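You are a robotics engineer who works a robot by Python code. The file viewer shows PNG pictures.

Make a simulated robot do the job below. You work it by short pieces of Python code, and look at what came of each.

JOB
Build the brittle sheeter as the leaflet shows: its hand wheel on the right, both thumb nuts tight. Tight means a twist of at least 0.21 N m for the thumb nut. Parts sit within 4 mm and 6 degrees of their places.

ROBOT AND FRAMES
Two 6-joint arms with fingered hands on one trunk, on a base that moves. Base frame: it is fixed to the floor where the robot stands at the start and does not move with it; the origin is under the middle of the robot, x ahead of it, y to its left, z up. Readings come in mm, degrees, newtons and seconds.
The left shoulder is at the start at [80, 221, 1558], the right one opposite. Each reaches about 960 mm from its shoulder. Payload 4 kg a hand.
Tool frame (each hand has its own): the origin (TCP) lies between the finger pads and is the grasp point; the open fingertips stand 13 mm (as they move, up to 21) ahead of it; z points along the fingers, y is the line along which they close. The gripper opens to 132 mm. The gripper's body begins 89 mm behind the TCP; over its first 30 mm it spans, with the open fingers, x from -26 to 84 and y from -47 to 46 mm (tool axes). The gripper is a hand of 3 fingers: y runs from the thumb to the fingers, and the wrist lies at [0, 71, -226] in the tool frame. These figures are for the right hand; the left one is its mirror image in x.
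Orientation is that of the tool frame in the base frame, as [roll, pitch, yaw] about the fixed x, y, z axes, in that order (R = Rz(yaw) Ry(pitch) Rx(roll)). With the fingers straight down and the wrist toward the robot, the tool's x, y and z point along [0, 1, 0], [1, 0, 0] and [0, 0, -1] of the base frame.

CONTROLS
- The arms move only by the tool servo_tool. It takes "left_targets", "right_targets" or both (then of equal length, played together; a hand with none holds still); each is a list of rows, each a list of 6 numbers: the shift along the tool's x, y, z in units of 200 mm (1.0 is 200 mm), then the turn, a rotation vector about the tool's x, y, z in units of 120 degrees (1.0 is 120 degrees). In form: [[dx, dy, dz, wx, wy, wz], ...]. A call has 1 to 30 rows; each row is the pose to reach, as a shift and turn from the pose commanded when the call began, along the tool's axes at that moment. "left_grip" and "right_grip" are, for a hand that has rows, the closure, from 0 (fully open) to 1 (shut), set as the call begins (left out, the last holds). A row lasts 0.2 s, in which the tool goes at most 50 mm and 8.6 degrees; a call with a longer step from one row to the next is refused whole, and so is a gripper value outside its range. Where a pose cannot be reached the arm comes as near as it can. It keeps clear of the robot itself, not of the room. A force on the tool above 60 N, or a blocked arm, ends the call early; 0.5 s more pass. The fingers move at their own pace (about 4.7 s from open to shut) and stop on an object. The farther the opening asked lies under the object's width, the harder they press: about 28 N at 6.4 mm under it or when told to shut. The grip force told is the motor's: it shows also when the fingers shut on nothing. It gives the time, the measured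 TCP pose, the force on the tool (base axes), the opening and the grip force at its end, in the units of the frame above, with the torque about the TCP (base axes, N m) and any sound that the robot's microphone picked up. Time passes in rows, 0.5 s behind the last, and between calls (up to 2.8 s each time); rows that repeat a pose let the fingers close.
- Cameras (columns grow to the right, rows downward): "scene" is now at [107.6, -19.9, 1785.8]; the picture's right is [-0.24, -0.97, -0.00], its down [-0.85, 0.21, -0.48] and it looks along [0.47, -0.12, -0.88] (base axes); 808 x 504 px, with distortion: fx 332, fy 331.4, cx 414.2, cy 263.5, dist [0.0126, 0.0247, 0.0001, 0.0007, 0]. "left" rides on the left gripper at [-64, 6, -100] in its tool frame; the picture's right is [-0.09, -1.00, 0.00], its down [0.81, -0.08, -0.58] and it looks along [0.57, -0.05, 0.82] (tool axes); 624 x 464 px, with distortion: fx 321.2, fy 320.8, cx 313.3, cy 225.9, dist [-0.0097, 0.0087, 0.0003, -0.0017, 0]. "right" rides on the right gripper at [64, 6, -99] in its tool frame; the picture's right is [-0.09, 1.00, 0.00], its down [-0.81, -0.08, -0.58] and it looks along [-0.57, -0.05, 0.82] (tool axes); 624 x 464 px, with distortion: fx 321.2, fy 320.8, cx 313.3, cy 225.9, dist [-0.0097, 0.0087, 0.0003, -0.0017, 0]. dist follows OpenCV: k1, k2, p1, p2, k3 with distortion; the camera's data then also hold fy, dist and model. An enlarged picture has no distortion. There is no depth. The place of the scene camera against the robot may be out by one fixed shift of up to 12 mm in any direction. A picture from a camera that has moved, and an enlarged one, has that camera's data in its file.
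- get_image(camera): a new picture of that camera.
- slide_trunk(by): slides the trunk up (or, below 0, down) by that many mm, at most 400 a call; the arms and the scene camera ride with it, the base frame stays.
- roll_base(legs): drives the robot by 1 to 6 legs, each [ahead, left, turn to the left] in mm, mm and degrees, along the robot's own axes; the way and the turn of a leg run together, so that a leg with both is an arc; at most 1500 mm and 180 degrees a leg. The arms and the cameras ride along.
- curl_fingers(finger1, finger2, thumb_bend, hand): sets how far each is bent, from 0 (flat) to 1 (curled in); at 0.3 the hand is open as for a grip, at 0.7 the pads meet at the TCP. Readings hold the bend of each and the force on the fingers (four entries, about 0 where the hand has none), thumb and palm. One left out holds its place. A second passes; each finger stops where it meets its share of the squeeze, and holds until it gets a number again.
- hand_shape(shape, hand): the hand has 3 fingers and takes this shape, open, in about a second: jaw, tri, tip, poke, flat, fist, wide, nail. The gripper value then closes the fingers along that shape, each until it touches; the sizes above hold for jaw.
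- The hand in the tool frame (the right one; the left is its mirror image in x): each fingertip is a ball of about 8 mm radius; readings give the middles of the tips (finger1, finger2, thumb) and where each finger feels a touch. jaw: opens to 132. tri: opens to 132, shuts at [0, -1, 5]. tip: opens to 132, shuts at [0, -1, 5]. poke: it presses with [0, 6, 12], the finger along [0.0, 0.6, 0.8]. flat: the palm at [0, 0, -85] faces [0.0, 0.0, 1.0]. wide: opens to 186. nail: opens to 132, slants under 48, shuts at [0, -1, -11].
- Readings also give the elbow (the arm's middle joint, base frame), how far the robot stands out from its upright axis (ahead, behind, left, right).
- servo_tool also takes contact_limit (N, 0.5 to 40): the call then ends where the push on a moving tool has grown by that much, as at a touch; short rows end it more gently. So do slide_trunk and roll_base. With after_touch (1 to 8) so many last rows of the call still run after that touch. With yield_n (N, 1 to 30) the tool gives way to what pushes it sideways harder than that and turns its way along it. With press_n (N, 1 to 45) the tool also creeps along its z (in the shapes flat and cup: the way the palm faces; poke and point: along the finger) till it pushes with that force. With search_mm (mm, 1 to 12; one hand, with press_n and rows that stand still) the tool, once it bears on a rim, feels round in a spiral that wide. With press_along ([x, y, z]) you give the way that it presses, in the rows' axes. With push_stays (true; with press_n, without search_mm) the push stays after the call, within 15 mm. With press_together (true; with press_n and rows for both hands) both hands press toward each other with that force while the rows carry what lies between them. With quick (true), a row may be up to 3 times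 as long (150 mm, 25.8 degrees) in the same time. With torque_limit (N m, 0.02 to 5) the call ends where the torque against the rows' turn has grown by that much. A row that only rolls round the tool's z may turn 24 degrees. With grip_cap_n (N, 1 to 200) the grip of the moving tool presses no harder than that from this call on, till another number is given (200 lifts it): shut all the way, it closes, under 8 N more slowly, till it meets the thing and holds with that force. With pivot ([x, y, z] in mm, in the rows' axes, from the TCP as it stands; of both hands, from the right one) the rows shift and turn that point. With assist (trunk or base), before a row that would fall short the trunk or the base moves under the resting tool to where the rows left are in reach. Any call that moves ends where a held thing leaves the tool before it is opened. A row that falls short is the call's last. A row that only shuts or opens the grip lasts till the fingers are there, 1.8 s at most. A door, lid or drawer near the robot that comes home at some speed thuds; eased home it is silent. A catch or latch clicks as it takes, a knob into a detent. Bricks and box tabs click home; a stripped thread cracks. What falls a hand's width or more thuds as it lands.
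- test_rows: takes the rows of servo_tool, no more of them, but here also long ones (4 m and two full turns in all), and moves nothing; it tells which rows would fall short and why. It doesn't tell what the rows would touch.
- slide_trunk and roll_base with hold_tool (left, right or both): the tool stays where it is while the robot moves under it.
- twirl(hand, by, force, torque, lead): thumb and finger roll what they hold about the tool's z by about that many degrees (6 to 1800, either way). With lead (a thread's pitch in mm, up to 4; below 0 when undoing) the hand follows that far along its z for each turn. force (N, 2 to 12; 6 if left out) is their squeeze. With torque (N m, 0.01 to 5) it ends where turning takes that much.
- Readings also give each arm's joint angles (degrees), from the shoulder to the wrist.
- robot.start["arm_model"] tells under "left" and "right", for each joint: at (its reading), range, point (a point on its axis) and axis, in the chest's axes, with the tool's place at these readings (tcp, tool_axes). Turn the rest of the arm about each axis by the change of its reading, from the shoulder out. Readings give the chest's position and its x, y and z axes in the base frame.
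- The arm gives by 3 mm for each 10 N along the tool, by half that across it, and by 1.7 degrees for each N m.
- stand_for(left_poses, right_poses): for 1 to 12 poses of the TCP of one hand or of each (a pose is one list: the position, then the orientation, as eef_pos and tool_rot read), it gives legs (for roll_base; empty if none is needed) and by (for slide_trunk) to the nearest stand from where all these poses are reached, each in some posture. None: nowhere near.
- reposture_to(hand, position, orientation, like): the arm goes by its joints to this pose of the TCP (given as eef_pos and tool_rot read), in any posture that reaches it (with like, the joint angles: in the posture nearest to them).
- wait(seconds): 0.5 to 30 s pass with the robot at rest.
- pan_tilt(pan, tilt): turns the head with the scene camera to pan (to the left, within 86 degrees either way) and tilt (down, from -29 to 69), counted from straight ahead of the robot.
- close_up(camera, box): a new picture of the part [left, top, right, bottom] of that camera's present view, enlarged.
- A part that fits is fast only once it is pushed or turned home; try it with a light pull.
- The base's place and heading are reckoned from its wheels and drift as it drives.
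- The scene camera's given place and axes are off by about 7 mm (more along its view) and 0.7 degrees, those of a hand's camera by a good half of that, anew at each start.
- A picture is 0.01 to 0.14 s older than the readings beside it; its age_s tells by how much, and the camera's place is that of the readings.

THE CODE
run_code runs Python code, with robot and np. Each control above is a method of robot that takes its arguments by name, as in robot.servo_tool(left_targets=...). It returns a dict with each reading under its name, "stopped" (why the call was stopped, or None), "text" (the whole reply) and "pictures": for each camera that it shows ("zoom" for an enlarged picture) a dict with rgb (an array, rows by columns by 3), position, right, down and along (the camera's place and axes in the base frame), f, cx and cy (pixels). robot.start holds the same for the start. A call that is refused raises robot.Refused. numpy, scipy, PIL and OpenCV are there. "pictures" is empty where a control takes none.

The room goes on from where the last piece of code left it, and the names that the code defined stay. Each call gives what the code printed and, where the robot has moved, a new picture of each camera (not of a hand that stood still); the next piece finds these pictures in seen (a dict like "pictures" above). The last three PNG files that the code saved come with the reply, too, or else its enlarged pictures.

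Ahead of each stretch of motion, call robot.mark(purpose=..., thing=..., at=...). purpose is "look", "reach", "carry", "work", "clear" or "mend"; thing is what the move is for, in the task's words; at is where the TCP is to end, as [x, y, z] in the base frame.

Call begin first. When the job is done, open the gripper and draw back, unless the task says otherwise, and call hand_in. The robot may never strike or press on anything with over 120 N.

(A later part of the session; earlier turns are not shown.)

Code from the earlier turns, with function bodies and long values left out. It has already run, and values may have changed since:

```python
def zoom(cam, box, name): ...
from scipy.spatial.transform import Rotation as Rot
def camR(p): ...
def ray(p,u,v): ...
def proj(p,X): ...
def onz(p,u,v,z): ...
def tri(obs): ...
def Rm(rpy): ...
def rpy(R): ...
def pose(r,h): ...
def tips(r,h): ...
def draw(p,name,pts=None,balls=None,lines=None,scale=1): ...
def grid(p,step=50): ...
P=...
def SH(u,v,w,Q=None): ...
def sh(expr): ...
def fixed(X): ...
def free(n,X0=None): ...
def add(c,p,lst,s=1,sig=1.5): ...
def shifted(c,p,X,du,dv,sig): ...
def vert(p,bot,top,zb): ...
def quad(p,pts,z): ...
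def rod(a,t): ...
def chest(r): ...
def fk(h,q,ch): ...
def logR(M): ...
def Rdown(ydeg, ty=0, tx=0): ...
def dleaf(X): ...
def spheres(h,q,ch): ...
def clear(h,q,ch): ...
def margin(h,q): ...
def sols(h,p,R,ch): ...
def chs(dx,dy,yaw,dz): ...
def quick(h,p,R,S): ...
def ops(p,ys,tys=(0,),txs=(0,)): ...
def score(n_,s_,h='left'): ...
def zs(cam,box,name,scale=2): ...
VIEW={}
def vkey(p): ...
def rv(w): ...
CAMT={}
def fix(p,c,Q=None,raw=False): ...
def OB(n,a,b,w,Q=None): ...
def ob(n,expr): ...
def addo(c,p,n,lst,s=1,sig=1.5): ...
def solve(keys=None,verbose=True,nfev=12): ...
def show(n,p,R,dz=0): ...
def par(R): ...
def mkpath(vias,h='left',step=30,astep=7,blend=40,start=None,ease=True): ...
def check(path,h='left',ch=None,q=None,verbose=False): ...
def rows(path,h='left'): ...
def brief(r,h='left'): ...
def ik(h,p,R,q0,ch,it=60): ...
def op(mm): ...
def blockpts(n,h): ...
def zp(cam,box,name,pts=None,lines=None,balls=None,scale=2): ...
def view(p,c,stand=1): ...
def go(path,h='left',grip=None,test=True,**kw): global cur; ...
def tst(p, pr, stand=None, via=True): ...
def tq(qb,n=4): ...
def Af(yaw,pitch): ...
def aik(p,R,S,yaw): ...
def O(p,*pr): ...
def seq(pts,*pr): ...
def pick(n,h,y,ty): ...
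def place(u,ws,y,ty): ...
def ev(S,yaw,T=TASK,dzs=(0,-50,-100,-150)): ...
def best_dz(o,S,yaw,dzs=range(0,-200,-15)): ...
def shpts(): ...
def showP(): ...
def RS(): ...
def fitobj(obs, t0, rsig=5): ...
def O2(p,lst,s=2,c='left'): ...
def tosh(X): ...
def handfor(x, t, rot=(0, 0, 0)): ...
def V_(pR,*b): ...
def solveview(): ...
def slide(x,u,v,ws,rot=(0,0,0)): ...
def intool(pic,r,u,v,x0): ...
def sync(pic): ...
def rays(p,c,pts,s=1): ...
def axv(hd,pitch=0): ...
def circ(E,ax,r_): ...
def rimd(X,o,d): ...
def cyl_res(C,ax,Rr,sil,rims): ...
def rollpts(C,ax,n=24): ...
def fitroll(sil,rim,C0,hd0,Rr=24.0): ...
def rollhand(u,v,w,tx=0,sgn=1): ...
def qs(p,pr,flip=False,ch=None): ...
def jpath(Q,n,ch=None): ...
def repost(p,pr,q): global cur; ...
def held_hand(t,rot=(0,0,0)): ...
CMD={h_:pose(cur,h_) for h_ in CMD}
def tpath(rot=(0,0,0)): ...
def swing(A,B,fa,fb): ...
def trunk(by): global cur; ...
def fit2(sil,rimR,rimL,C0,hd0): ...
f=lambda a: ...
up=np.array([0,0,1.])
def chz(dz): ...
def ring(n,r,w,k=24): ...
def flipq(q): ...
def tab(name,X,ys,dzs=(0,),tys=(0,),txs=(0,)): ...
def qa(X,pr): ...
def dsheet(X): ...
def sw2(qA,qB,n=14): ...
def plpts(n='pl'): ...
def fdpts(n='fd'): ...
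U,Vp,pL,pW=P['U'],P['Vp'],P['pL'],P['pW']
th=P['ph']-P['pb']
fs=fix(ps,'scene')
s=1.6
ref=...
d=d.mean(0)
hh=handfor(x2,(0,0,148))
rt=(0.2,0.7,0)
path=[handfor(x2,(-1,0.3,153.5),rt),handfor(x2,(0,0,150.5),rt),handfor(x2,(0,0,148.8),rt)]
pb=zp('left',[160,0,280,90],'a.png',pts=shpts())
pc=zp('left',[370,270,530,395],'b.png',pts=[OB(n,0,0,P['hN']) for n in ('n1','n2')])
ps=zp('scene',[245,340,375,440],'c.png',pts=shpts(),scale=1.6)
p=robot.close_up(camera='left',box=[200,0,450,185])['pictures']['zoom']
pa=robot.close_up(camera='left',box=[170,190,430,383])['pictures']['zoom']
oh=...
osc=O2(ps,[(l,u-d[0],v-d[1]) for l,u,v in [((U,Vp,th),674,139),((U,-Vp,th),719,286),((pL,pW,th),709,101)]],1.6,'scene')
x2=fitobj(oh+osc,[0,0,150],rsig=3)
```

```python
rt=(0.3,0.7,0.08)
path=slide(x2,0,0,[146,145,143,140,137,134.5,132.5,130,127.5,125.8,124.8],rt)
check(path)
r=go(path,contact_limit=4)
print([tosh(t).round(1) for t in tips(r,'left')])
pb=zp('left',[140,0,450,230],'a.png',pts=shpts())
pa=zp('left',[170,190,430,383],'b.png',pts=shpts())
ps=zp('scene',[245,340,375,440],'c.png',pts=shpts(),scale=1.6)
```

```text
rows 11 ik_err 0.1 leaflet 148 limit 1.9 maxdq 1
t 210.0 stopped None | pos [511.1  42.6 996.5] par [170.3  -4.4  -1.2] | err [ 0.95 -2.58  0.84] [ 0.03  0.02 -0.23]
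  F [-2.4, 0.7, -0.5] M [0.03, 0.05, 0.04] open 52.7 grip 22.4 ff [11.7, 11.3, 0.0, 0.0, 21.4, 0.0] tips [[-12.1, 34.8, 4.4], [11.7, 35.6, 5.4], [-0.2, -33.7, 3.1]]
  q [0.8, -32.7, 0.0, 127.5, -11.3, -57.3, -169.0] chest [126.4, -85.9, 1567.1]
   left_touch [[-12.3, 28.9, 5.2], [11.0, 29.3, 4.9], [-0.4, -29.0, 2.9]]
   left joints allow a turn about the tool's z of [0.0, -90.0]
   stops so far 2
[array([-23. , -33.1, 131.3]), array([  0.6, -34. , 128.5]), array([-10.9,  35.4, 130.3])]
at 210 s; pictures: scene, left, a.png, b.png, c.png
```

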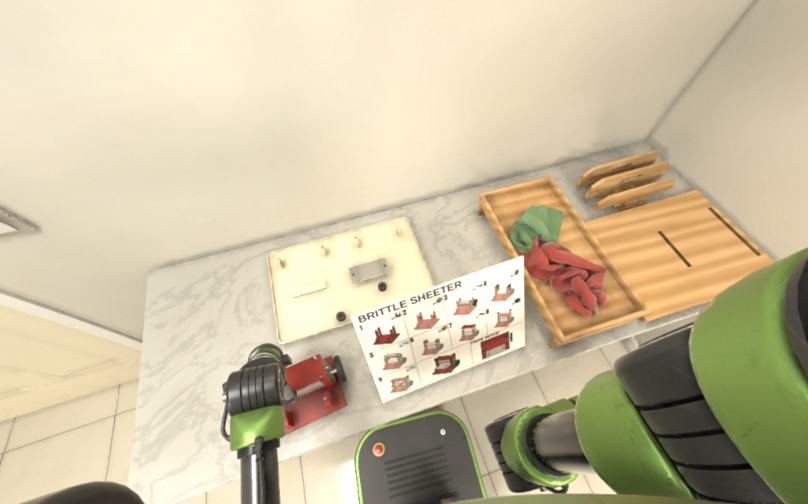

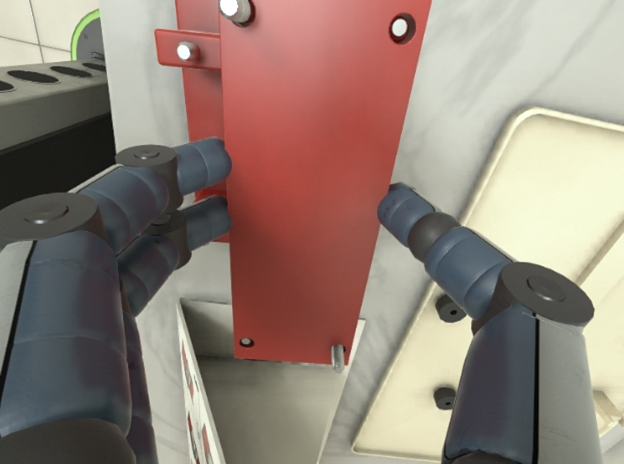

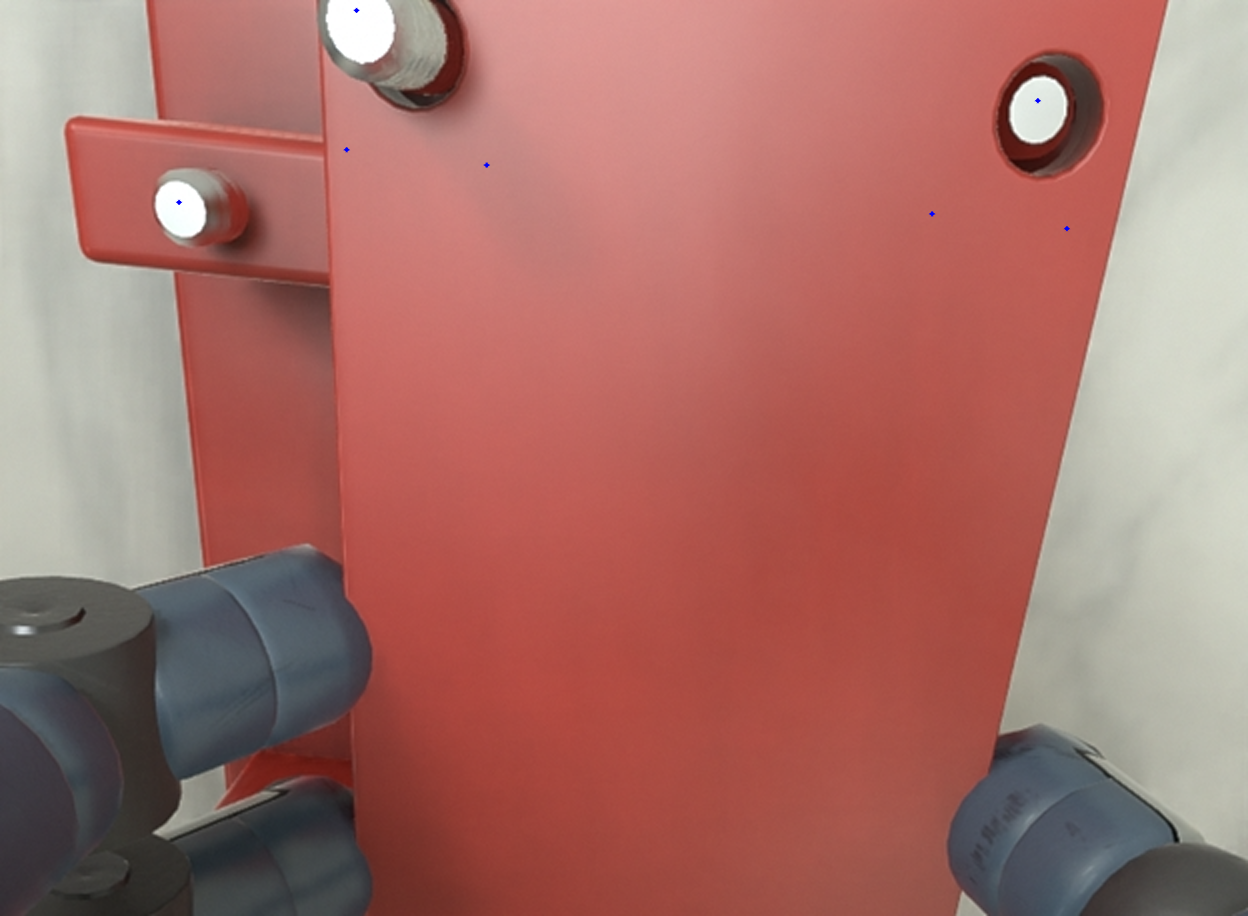

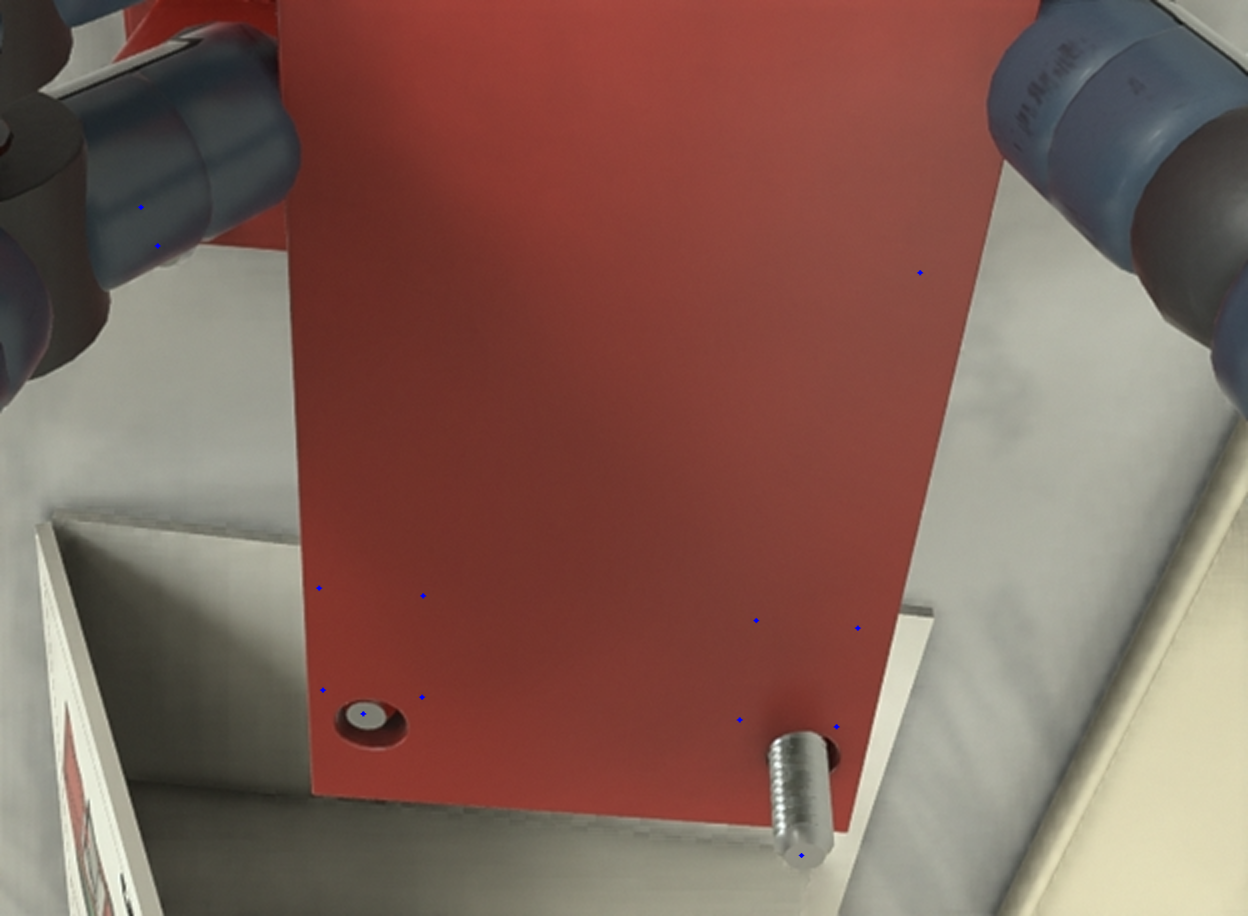

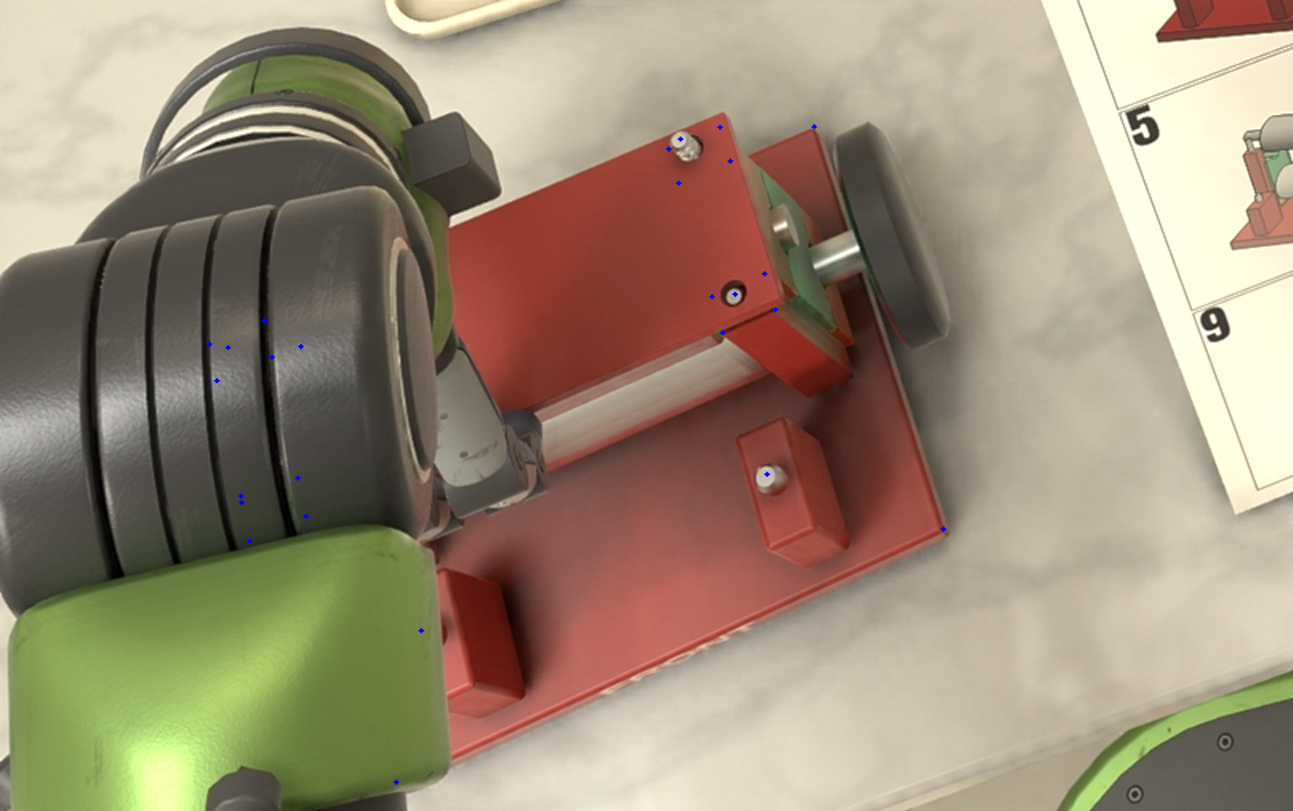

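```python
p0,R0=CMD['left']
robot.mark(purpose='clear',thing='top plate',at=(p0+up*40).tolist())
cur=robot.hand_shape(shape='tip',hand='left'); brief(cur); print(cur['left_bend'],cur['left_shape'])
pb=zp('left',[140,0,450,230],'a.png',pts=shpts())
pa=zp('left',[170,190,430,383],'b.png',pts=shpts())
```

```text
t 210.9 stopped None | pos [510.7  42.6 994.7] par [170.2  -4.4  -1.2] | err [ 0.26 -1.81 -1.21] [ 0.02  0.01 -0.26]
  F [-0.7, 0.1, 0.5] M [-0.01, -0.05, 0.01] open 131.0 grip 0.1 ff [0.1, 0.1, 0.0, 0.1, 0.1, 0.1] tips [[-11.8, 72.0, 6.0], [11.6, 72.0, 6.1], [0.2, -74.8, 4.8]]
  q [0.8, -32.6, 0.0, 127.4, -11.3, -57.1, -169.0] chest [127.0, -86.0, 1567.1]
   stops so far 2
[0.31, 0.31, 0.3] tip
at 211 s; pictures: scene, left, a.png, b.png
```

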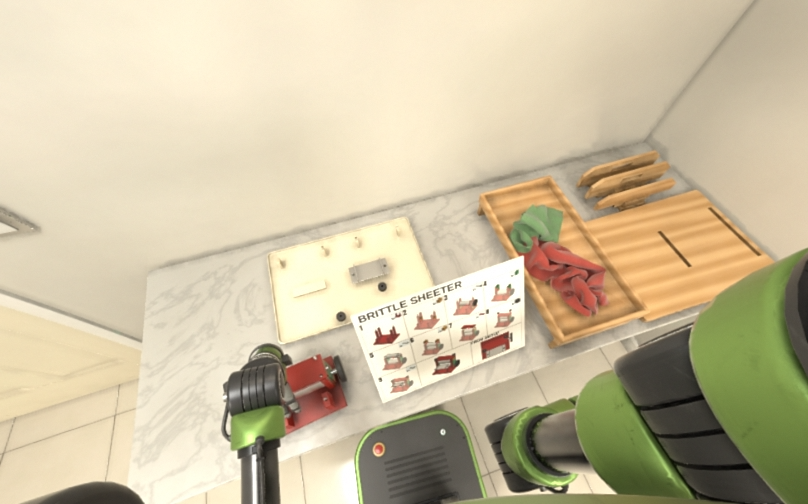

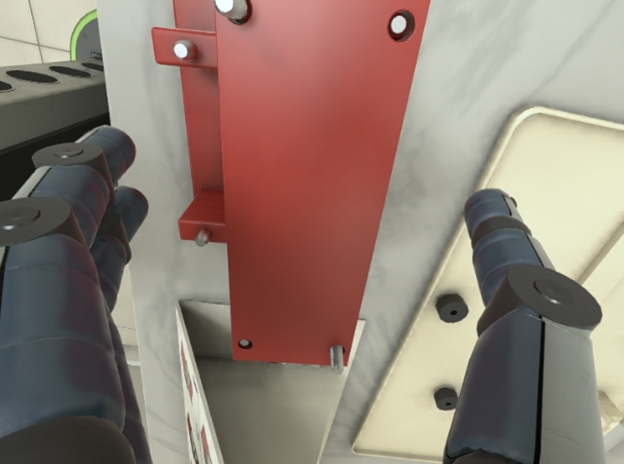

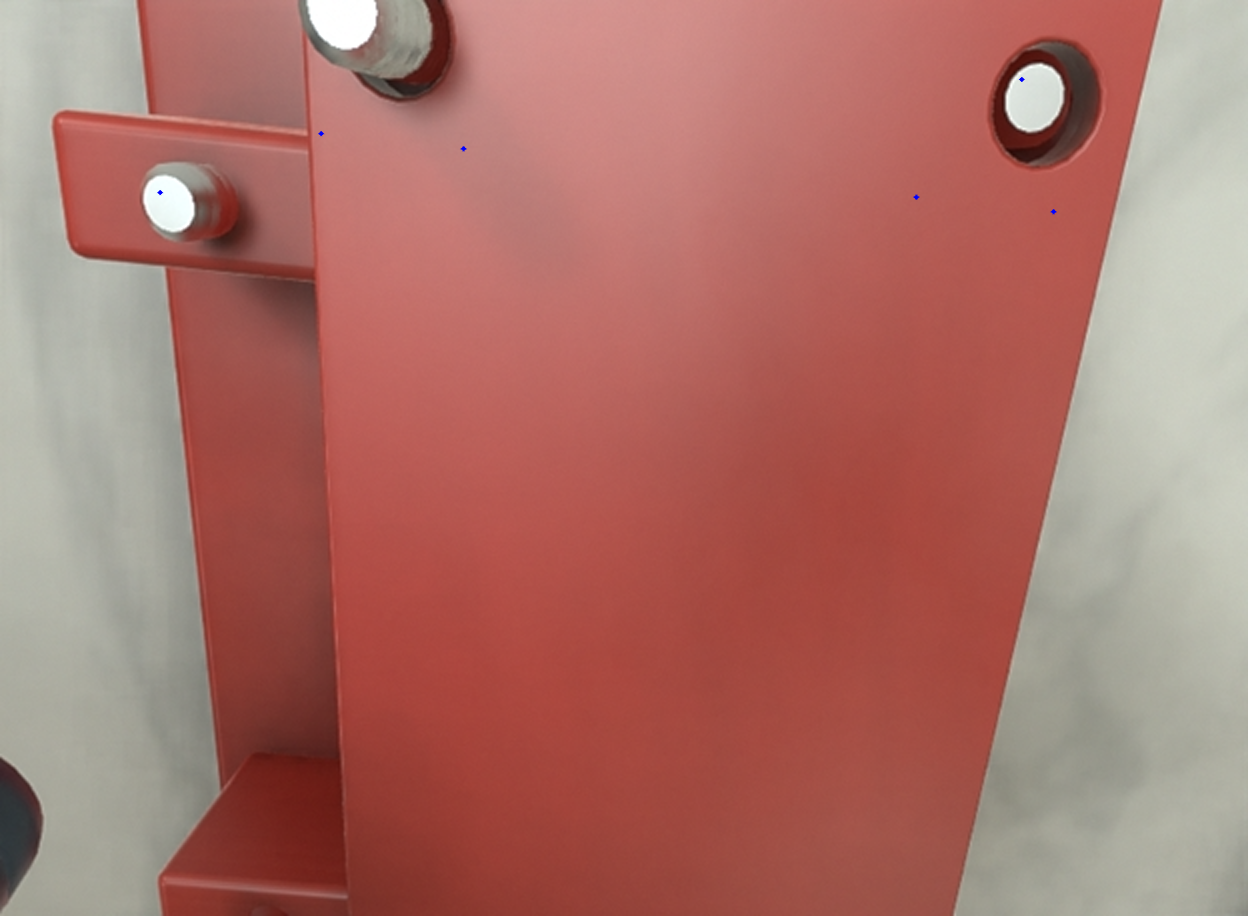

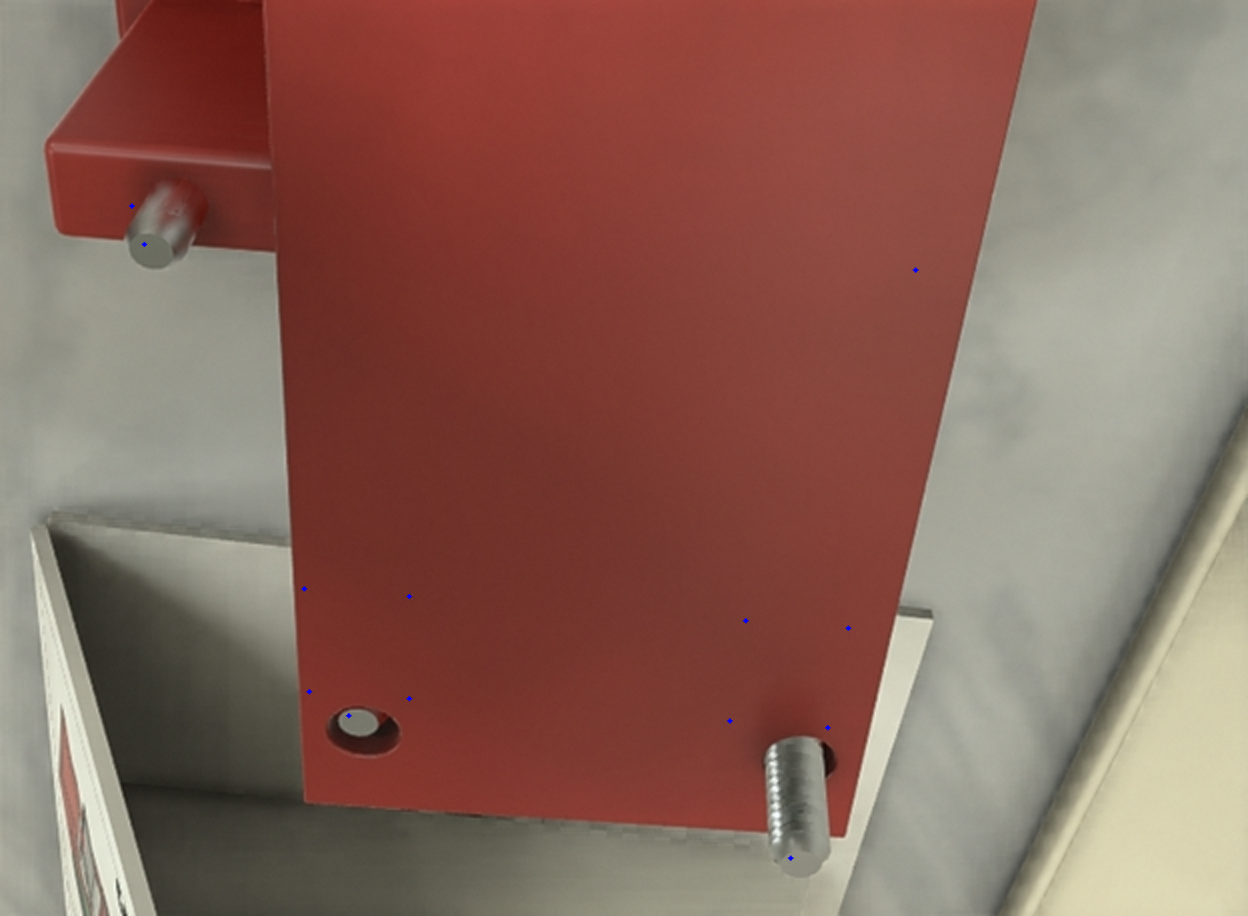

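```python
addo('left',pb,None,[('-U,-Vp,Hs',342,11),('-Us,Vs,Hsp',169,203),('-U,Vp,Hp',1034,97)],2,1)
addo('left',pa,None,[('U,-Vp,Hp',358,722),('Us,Vs,Hsp',154,251),('U,Vp,Hs',800,863)],2,1)
solveview(); sync(pb)
x=fitobj(O2(pb,[((-U,Vp,th),1046,104)])+O2(pa,[((U,-Vp,th),362,732),((pL,-pW,th),305,802),((pL,pW,th),845,838)]),[0,0,126],rsig=0.3)
pd=zp('left',[315,338,360,378],'a.png',pts=[SH(U,Vp-3,w) for w in range(134,146)],scale=1.5)
pl_=zp('scene',[440,285,525,345],'b.png',scale=1.5)
```

```text
x0=507.66 y0=32.48 z0=862.46 yaw=-9.47 U=67.98 pw=7.87 Vi=15.92 hs=20.04 H=123.74 Hp=132.97 Hs=145.93 left_t0=1.54 left_r0=0.13 left_t1=4.76 left_r1=0.35 left_t2=0.67 left_r2=0.00 tt=3.41
view v34 [-0.89  1.2   0.08 -0.05 -0.02 -0.01]
res [[-0.1, -0.8], [0.6, 0.0], [-0.5, 0.6], [0.7, -0.1], [-0.5, -0.2], [-0.0, 0.4]]
obj [  0.27   0.68 126.62  -0.     0.02  -0.05] sd [0.11 0.12 0.37 0.22 0.28 0.09] res [-0.  -0.1  0.8  0.  -0.1  0.1 -0.7  0.1]
at 211 s; pictures: a.png, b.png
```

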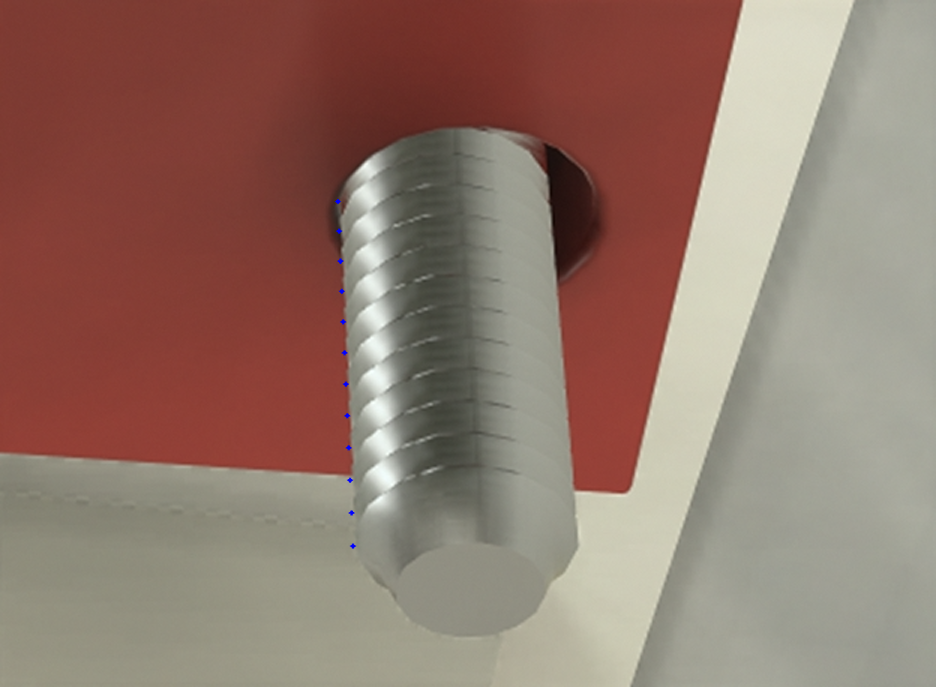

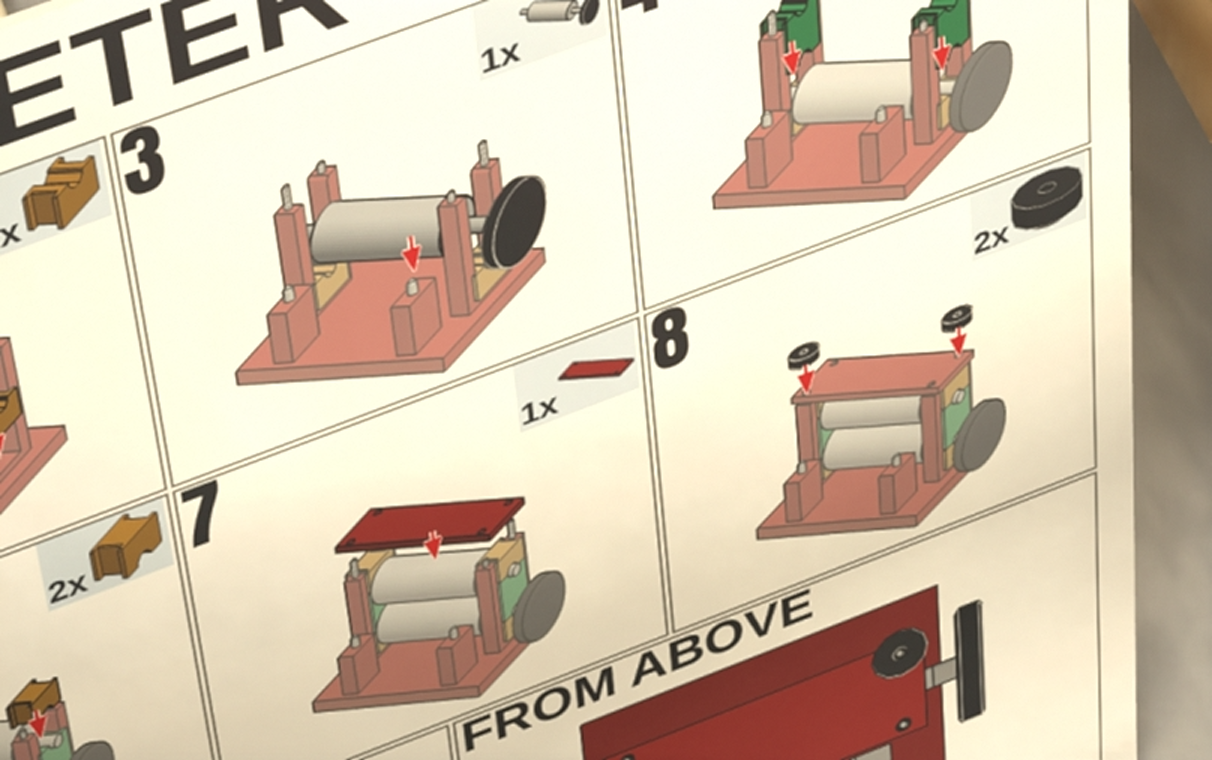

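```python
NT=np.array([0,0.8,5.0])   # nut's middle in the tool frame
prn=(44,0,0); Rn=Rdown(*prn); gn=OB('n2',0,0,11)-Rn@NT
p0,R0=CMD['left']
vias=[(p0+[8,0,38],(178,-4,-1),20),([600,50,1035],(250,0,-12),60),([665,10,985],(320,0,-22),60),([680,-110,950],(10,0,-12),60),(gn+[0,0,42],prn)]
path=mkpath(vias,step=40,astep=8.4)
q=check(path,verbose=True)
print('tips low',[(tosh(p_)[:2].round(0).tolist(),min(tosh(p_+R_@np.array(t))[2] for t in ([12,60,5],[-12,60,5],[0,-60,4])).round(0)) for p_,R_ in path[:16]])
```

```text
0 [ 513.   44. 1010.] [173.  -4.  -1.] [   0.  -32.  129.  -13.  -61. -166.] e=0.0 cl=148
1 [ 520.   44. 1031.] [180.  -4.  -1.] [  -0.  -29.  132.  -17.  -67. -159.] e=0.1 cl=154
2 [ 529.   45. 1033.] [-172.   -3.   -3.] [  -0.  -26.  130.  -20.  -72. -152.] e=0.0 cl=157
3 [ 538.   45. 1033.] [-164.   -3.   -4.] [   0.  -23.  129.  -23.  -77. -146.] e=0.0 cl=159
4 [ 547.   46. 1034.] [-156.   -3.   -5.] [   1.  -20.  127.  -25.  -82. -139.] e=0.0 cl=160
5 [ 557.   47. 1034.] [-148.   -2.   -6.] [   2.  -18.  125.  -27.  -86. -134.] e=0.0 cl=161
6 [ 566.   47. 1034.] [-140.   -2.   -7.] [   3.  -15.  123.  -28.  -90. -128.] e=0.0 cl=164
7 [ 575.   48. 1034.] [-132.   -1.   -9.] [   5.  -13.  122.  -28.  -94. -122.] e=0.0 cl=167
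8 [ 584.   49. 1035.] [-124.   -1.  -10.] [   6.  -11.  120.  -29.  -98. -117.] e=0.0 cl=171
9 [ 593.   49. 1034.] [-116.   -0.  -11.] [   7.   -9.  118.  -29. -101. -111.] e=0.0 cl=176
10 [ 602.   47. 1032.] [-108.   -0.  -12.] [   8.   -7.  116.  -29. -105. -104.] e=0.0 cl=178
11 [ 610.   44. 1027.] [-100.   -0.  -13.] [   9.   -5.  114.  -28. -107.  -97.] e=0.0 cl=176
12 [ 617.   39. 1022.] [-91.   0. -15.] [   9.   -4.  112.  -27. -110.  -89.] e=0.0 cl=174
13 [ 625.   35. 1016.] [-83.   0. -16.] [   9.   -3.  110.  -25. -112.  -81.] e=0.0 cl=172
14 [ 632.   30. 1010.] [-75.   0. -17.] [   9.   -2.  108.  -23. -114.  -72.] e=0.0 cl=171
15 [ 640.   26. 1004.] [-67.   0. -18.] [  10.   -2.  106.  -20. -115.  -64.] e=1.9 cl=166
16 [647.  21. 999.] [-59.   0. -19.] [  10.   -2.  105.  -17. -115.  -55.] e=4.7 cl=157
17 [655.  16. 993.] [-51.   0. -20.] [  10.   -1.  103.  -14. -115.  -45.] e=6.0 cl=149
18 [661.   8. 987.] [-43.   0. -21.] [   9.   -1.  102.  -11. -115.  -35.] e=7.5 cl=138
19 [666.  -5. 981.] [-35.   0. -21.] [   7.   -0.  100.   -8. -115.  -24.] e=10.2 cl=127
20 [669. -22. 976.] [-27.   0. -19.] [   4.    1.   97.   -4. -115.  -12.] e=14.0 cl=117
21 [671. -41. 970.] [-19.   0. -18.] [   1.    3.   93.    0. -115.    1.] e=16.4 cl=114
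22 [674. -60. 964.] [-11.   0. -16.] [  -1.    6.   89.    5. -115.   12.] e=15.7 cl=105
23 [676. -80. 959.] [ -3.   0. -15.] [  -3.    9.   85.   10. -115.   24.] e=11.5 cl=95
24 [ 677. -102.  953.] [  5.   0. -13.] [  -5.   13.   80.   15. -115.   34.] e=3.3 cl=86
25 [ 675. -131.  947.] [ 13.   0. -11.] [  -7.   16.   75.   20. -112.   45.] e=0.0 cl=75
26 [ 670. -167.  942.] [21.  0. -8.] [ -10.   19.   69.   26. -108.   55.] e=0.1 cl=63
27 [ 663. -205.  936.] [28.  0. -6.] [ -13.   22.   63.   30. -102.   63.] e=0.1 cl=53
28 [ 656. -243.  931.] [35.  0. -3.] [-15.  25.  57.  35. -95.  70.] e=0.1 cl=44
29 [ 651. -273.  926.] [41.  0. -1.] [-17.  27.  52.  38. -89.  75.] e=0.1 cl=40
30 [ 648. -289.  924.] [44.  0.  0.] [-18.  29.  49.  40. -86.  77.] e=0.0 cl=38
rows 31 ik_err 16.4 leaflet 38 limit 0.0 maxdq 12
tips low [([-12.0, 3.0], np.float64(142.0)), ([-13.0, 10.0], np.float64(163.0)), ([-16.0, 19.0], np.float64(164.0)), ([-18.0, 28.0], np.float64(163.0)), ([-20.0, 37.0], np.float64(162.0)), ([-22.0, 46.0], np.float64(161.0)), ([-24.0, 55.0], np.float64(160.0)), ([-27.0, 64.0], np.float64(159.0)), ([-29.0, 73.0], np.float64(158.0)), ([-30.0, 82.0], np.float64(156.0)), ([-30.0, 90.0], np.float64(153.0)), ([-28.0, 99.0], np.float64(147.0)), ([-25.0, 107.0], np.float64(140.0)), ([-22.0, 115.0], np.float64(133.0)), ([-18.0, 123.0], np.float64(126.0)), ([-15.0, 131.0], np.float64(120.0))]
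at 211 s; pictures: none, as the robot has not moved
```

```python
vias=[(p0+[8,0,38],(180,-4,-1),20),([615,50,1030],(250,0,-14),50),([705,5,965],(320,0,-26),50),([705,-100,938],(5,0,-15),50),(gn+[0,0,42],prn)]
path=mkpath(vias,step=42,astep=8.45)
q=check(path,verbose=True)
print(max(np.linalg.norm(np.degrees(logR(a[1]@b[1].T))) for a,b in zip(path[:-1],path[1:])))
print(robot.test_rows(left_targets=rows(path[:20]))['text'])
```

```text
0 [ 513.   44. 1008.] [174.  -4.  -1.] [   0.  -32.  129.  -14.  -61. -165.] e=0.0 cl=148
1 [ 519.   44. 1029.] [-180.   -4.   -1.] [  -1.  -30.  131.  -18.  -67. -158.] e=0.1 cl=153
2 [ 530.   45. 1032.] [-171.   -4.   -3.] [  -1.  -26.  130.  -21.  -73. -151.] e=0.0 cl=157
3 [ 541.   45. 1032.] [-163.   -3.   -4.] [   0.  -23.  128.  -23.  -78. -145.] e=0.0 cl=159
4 [ 553.   46. 1032.] [-155.   -3.   -6.] [   2.  -19.  126.  -25.  -83. -139.] e=0.0 cl=161
5 [ 564.   47. 1031.] [-146.   -2.   -7.] [   3.  -16.  124.  -26.  -87. -133.] e=0.0 cl=164
6 [ 576.   48. 1031.] [-138.   -2.   -9.] [   5.  -13.  121.  -27.  -91. -128.] e=0.0 cl=168
7 [ 587.   48. 1031.] [-130.   -1.  -10.] [   6.  -10.  119.  -27.  -95. -122.] e=0.0 cl=173
8 [ 599.   49. 1030.] [-122.   -1.  -12.] [   8.   -8.  117.  -27.  -98. -116.] e=0.0 cl=179
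9 [ 610.   49. 1029.] [-113.   -0.  -13.] [   9.   -6.  115.  -27. -102. -110.] e=0.0 cl=180
10 [ 621.   46. 1025.] [-105.   -0.  -15.] [  10.   -4.  112.  -26. -104. -102.] e=0.0 cl=180
11 [ 632.   41. 1018.] [-97.   0. -16.] [  11.   -2.  109.  -25. -107.  -94.] e=0.0 cl=179
12 [ 643.   36. 1010.] [-88.   0. -18.] [  11.   -1.  106.  -23. -108.  -86.] e=0.0 cl=177
13 [ 654.   31. 1002.] [-80.   0. -19.] [  11.    0.  104.  -21. -110.  -77.] e=0.0 cl=175
14 [664.  25. 994.] [-72.   0. -21.] [  12.    1.  101.  -19. -111.  -68.] e=0.0 cl=173
15 [675.  20. 987.] [-63.   0. -22.] [  12.    2.   99.  -16. -111.  -59.] e=0.0 cl=170
16 [686.  15. 979.] [-55.   0. -23.] [  11.    3.   97.  -13. -111.  -50.] e=0.0 cl=167
17 [696.   9. 971.] [-47.   0. -25.] [  11.    4.   94.  -10. -110.  -40.] e=0.0 cl=164
18 [703.  -2. 965.] [-38.   0. -25.] [   9.    4.   92.   -7. -110.  -29.] e=0.0 cl=154
19 [705. -18. 959.] [-30.   0. -24.] [   6.    6.   90.   -5. -111.  -17.] e=0.0 cl=140
20 [705. -38. 954.] [-22.   0. -22.] [   3.    8.   86.   -2. -113.   -5.] e=0.0 cl=124
21 [705. -57. 949.] [-14.   0. -20.] [   0.   10.   83.    2. -113.    7.] e=0.0 cl=111
22 [705. -76. 944.] [ -5.   0. -18.] [  -2.   13.   79.    7. -113.   18.] e=0.0 cl=100
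23 [703. -99. 940.] [  3.   0. -15.] [  -4.   15.   74.   12. -112.   29.] e=0.0 cl=90
24 [ 696. -129.  936.] [ 11.   0. -13.] [  -7.   18.   70.   17. -109.   40.] e=0.0 cl=78
25 [ 685. -167.  933.] [ 19.   0. -10.] [ -10.   21.   65.   23. -106.   51.] e=0.1 cl=66
26 [ 673. -205.  930.] [27.  0. -7.] [ -13.   23.   60.   29. -101.   60.] e=0.1 cl=54
27 [ 662. -243.  927.] [35.  0. -4.] [-15.  26.  55.  34. -94.  69.] e=0.1 cl=46
28 [ 652. -273.  925.] [41.  0. -1.] [-17.  28.  51.  38. -89.  74.] e=0.0 cl=40
29 [ 648. -289.  924.] [44.  0.  0.] [-18.  29.  49.  40. -86.  77.] e=0.0 cl=38
rows 30 ik_err 0.1 leaflet 38 limit 1.6 maxdq 12
8.533093446825779
every row is in reach
left fingertips at the last pose, as now bent (base frame): [[760.0, -64.0, 982.0], [771.0, -43.0, 981.0], [648.0, 13.0, 924.0]]
at 211 s; pictures: scene
```

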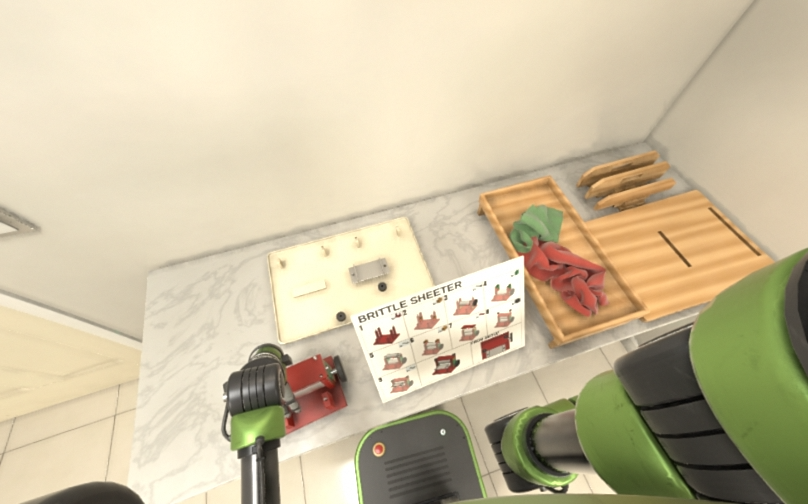

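```python
def rows(path,h='left'):
    p0,R0=CMD[h]; out=[]; last=np.zeros(3)
    for p,R in path:
        w=Rot.from_matrix(R0.T@R).as_rotvec(degrees=True); n=np.linalg.norm(w)
        if n>90:
            w2=w*(n-360)/n
            if np.linalg.norm(w2-last)<np.linalg.norm(w-last): w=w2
        last=w; out.append(np.r_[R0.T@(p-p0)/200,w/120].tolist())
    return out
robot.mark(purpose='reach',thing='thumb nut (right)',at=gn.tolist())
try:
    r=go(path,grip=op(35))
except robot.Refused as e:
    print('refused',e)
    r=go(path[:20],grip=op(35)); r=go(path[20:])
def nutpts(n,a0): return [OB(n,0,0,P['hN'])]+[OB(n,14*np.cos(t),14*np.sin(t),P['hN']) for t in np.radians(a0+30*np.arange(12))]
p=zp('left',[190,60,430,260],'a.png',pts=nutpts('n2',-9.2)+fdpts(),balls=tips(cur,'left'))
pa=zp('left',[0,0,330,245],'b.png',pts=fdpts())
```

```text
t 218.0 stopped None | pos [ 649.3 -291.7  922.1] par [44.3  0.3  0.2] | err [ 1.48 -3.09 -1.76] [0.08 0.35 0.3 ]
  F [-1.0, 0.0, -0.6] M [0.04, -0.01, -0.01] open 34.8 grip 0.0 ff [0.1, 0.0, 0.0, 0.0, 0.1, 0.1] tips [[-12.7, 24.8, 5.0], [11.4, 25.0, 4.9], [-0.8, -26.8, 4.2]]
  q [-18.4, 28.1, 0.0, 50.4, 39.8, -85.9, 77.3] chest [129.1, -86.9, 1568.6]
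   left joints allow a turn about the tool's z of [40.0, -80.0]
   stops so far 2
at 218 s; pictures: scene, left, a.png, b.png
```

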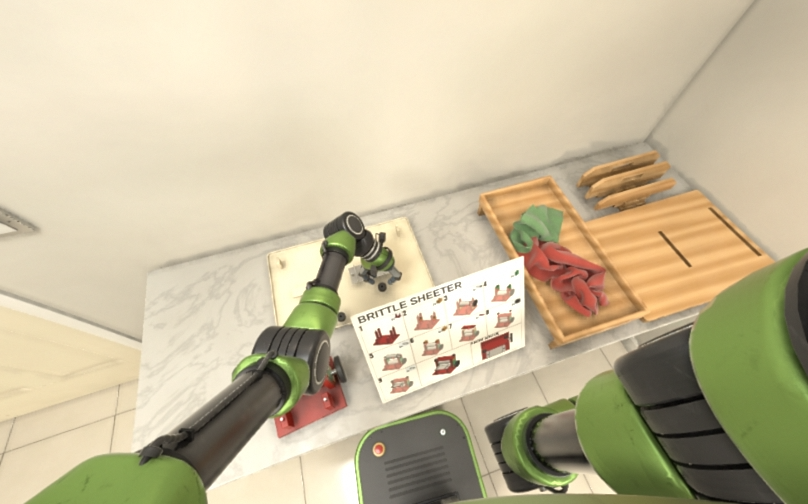

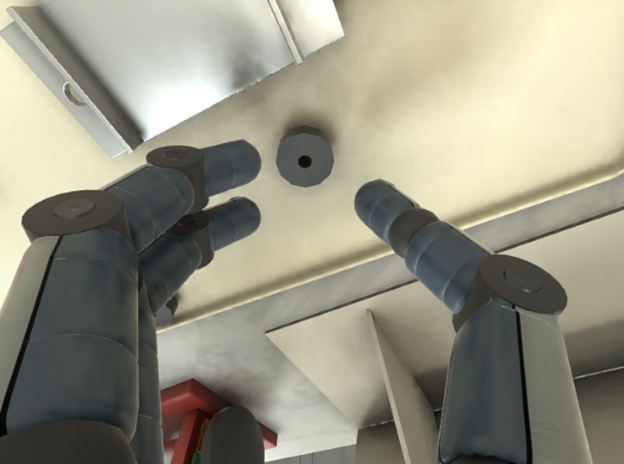

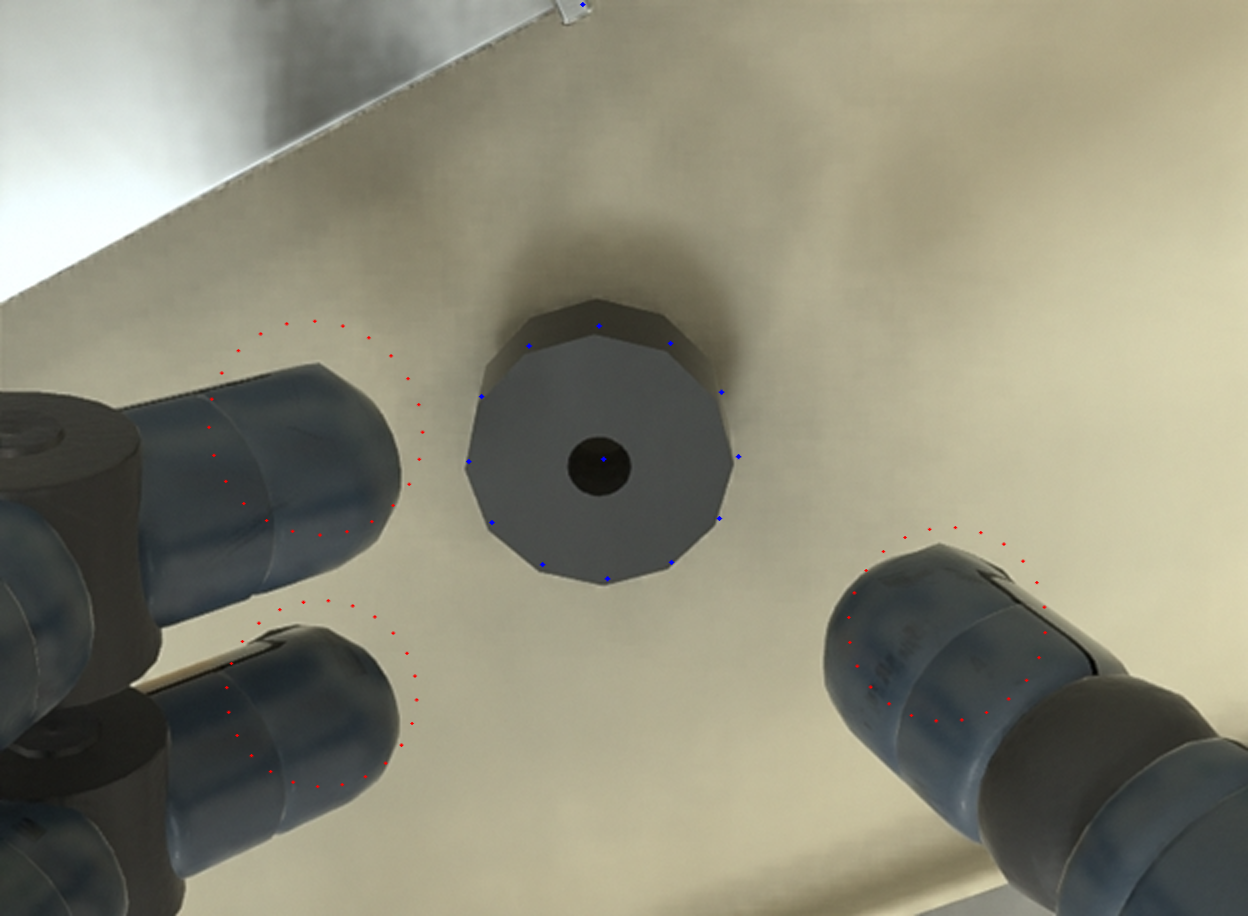

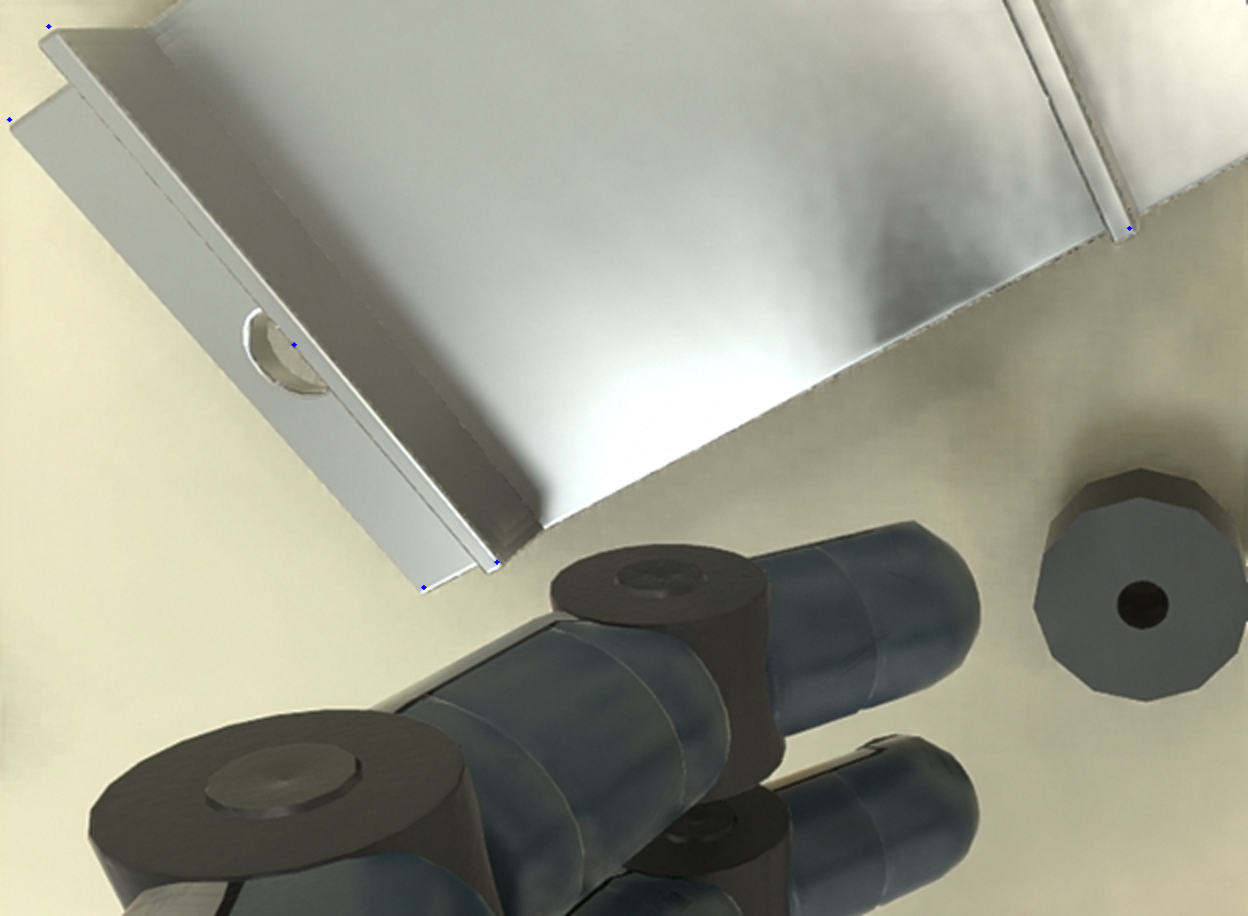

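```python
addo('left',p,'n2',[('0,0,hN',599.5,466)],2,0.5)
addo('left',pa,'fd',[('fL,-fW,fh',9,128),('fL,fW,fh',422,594),('fR,-fW,frh',48,36),('fR,fW,frh',495,570),('-fR,fW,frh',1126,238)],2,1.2)
solveview()
def campose(pic): return np.array(pic['position'],float),np.array([pic['right'],pic['down'],pic['along']],float).T
sp=robot.start['pictures']['left']; p_,R_=pose(robot.start,'left'); c_,C_=campose(sp)
MT=R_.T@(c_-p_); MR=Rot.from_matrix(R_.T@C_).as_matrix(); print(MT,MR)
def rawhand(pic):
    c_,C_=campose(pic); R_=Rot.from_matrix(C_@MR.T).as_matrix(); return c_-R_@MT,R_
a=rawhand(p); print(a[0],par(a[1]),pose(cur,'left')[0],par(pose(cur,'left')[1]))
```

```text
x0=507.66 y0=32.48 z0=862.46 yaw=-9.47 U=67.98 pw=7.87 Vi=15.92 hs=20.04 H=123.74 Hp=132.97 Hs=145.93 left_t0=1.54 left_r0=0.13 left_t1=4.76 left_r1=0.35 left_t2=0.67 left_r2=0.00 tt=3.41
view v35 [ 0.38 -0.79 -0.1  -0.02  0.01 -0.  ]
res [[0.1, 0.1], [-0.1, 0.1], [0.1, -0.4], [-0.1, 0.3], [0.0, -0.7], [-0.2, -0.6]]
[-64.36   6.25 -98.95] [[-0.09  0.82  0.57]
 [-1.   -0.08 -0.06]
 [-0.   -0.57  0.82]]
[ 648.7  -289.76  923.06] [44.24  0.46 -0.11] [ 649.3 -291.7  922.1] [44.3  0.3  0.2]
at 218 s; pictures: none, as the robot has not moved
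```

```python
print(CAMT, -MR.T@MT)
MT=np.array([-64.1,6.1,-99.5])
def sync(pic):
    n=VIEW[vkey(pic)][0]; p_,R_=rawhand(pic); R1=pose(cur,'left')[1]; R_=rv(0.5*np.degrees(logR(R1@R_.T)))@R_
    CMD['left']=(p_+[P[f'{n}_t{i}'] for i in range(3)], rv([P[f'{n}_r{i}'] for i in range(3)])@R_)
def toolpts(pic,L_):
    p_,R_=rawhand(pic); v=VIEW.get(vkey(pic))
    if v: p_=p_+[P[f'{v[0]}_t{i}'] for i in range(3)]; R_=rv([P[f'{v[0]}_r{i}'] for i in range(3)])@R_
    return np.array(L_,float)@R_.T+p_
sync(p); print(CMD['left'][0])
draw(fix(p,'left'),'a.png',pts=nutpts('n2',-9.2),balls=toolpts(p,[[-12,25,5.3],[12,25,5.3],[0,-26.6,4.2]]),scale=2)
```

```text
{'left': array([ -0.03,  -3.92, 118.14]), 'right': array([  0.06,  -5.23, 118.73]), 'scene': array([0., 0., 0.])} [ -0.03  -3.93 118.14]
[ 649.37 -290.62  922.4 ]
at 218 s; pictures: a.png
```

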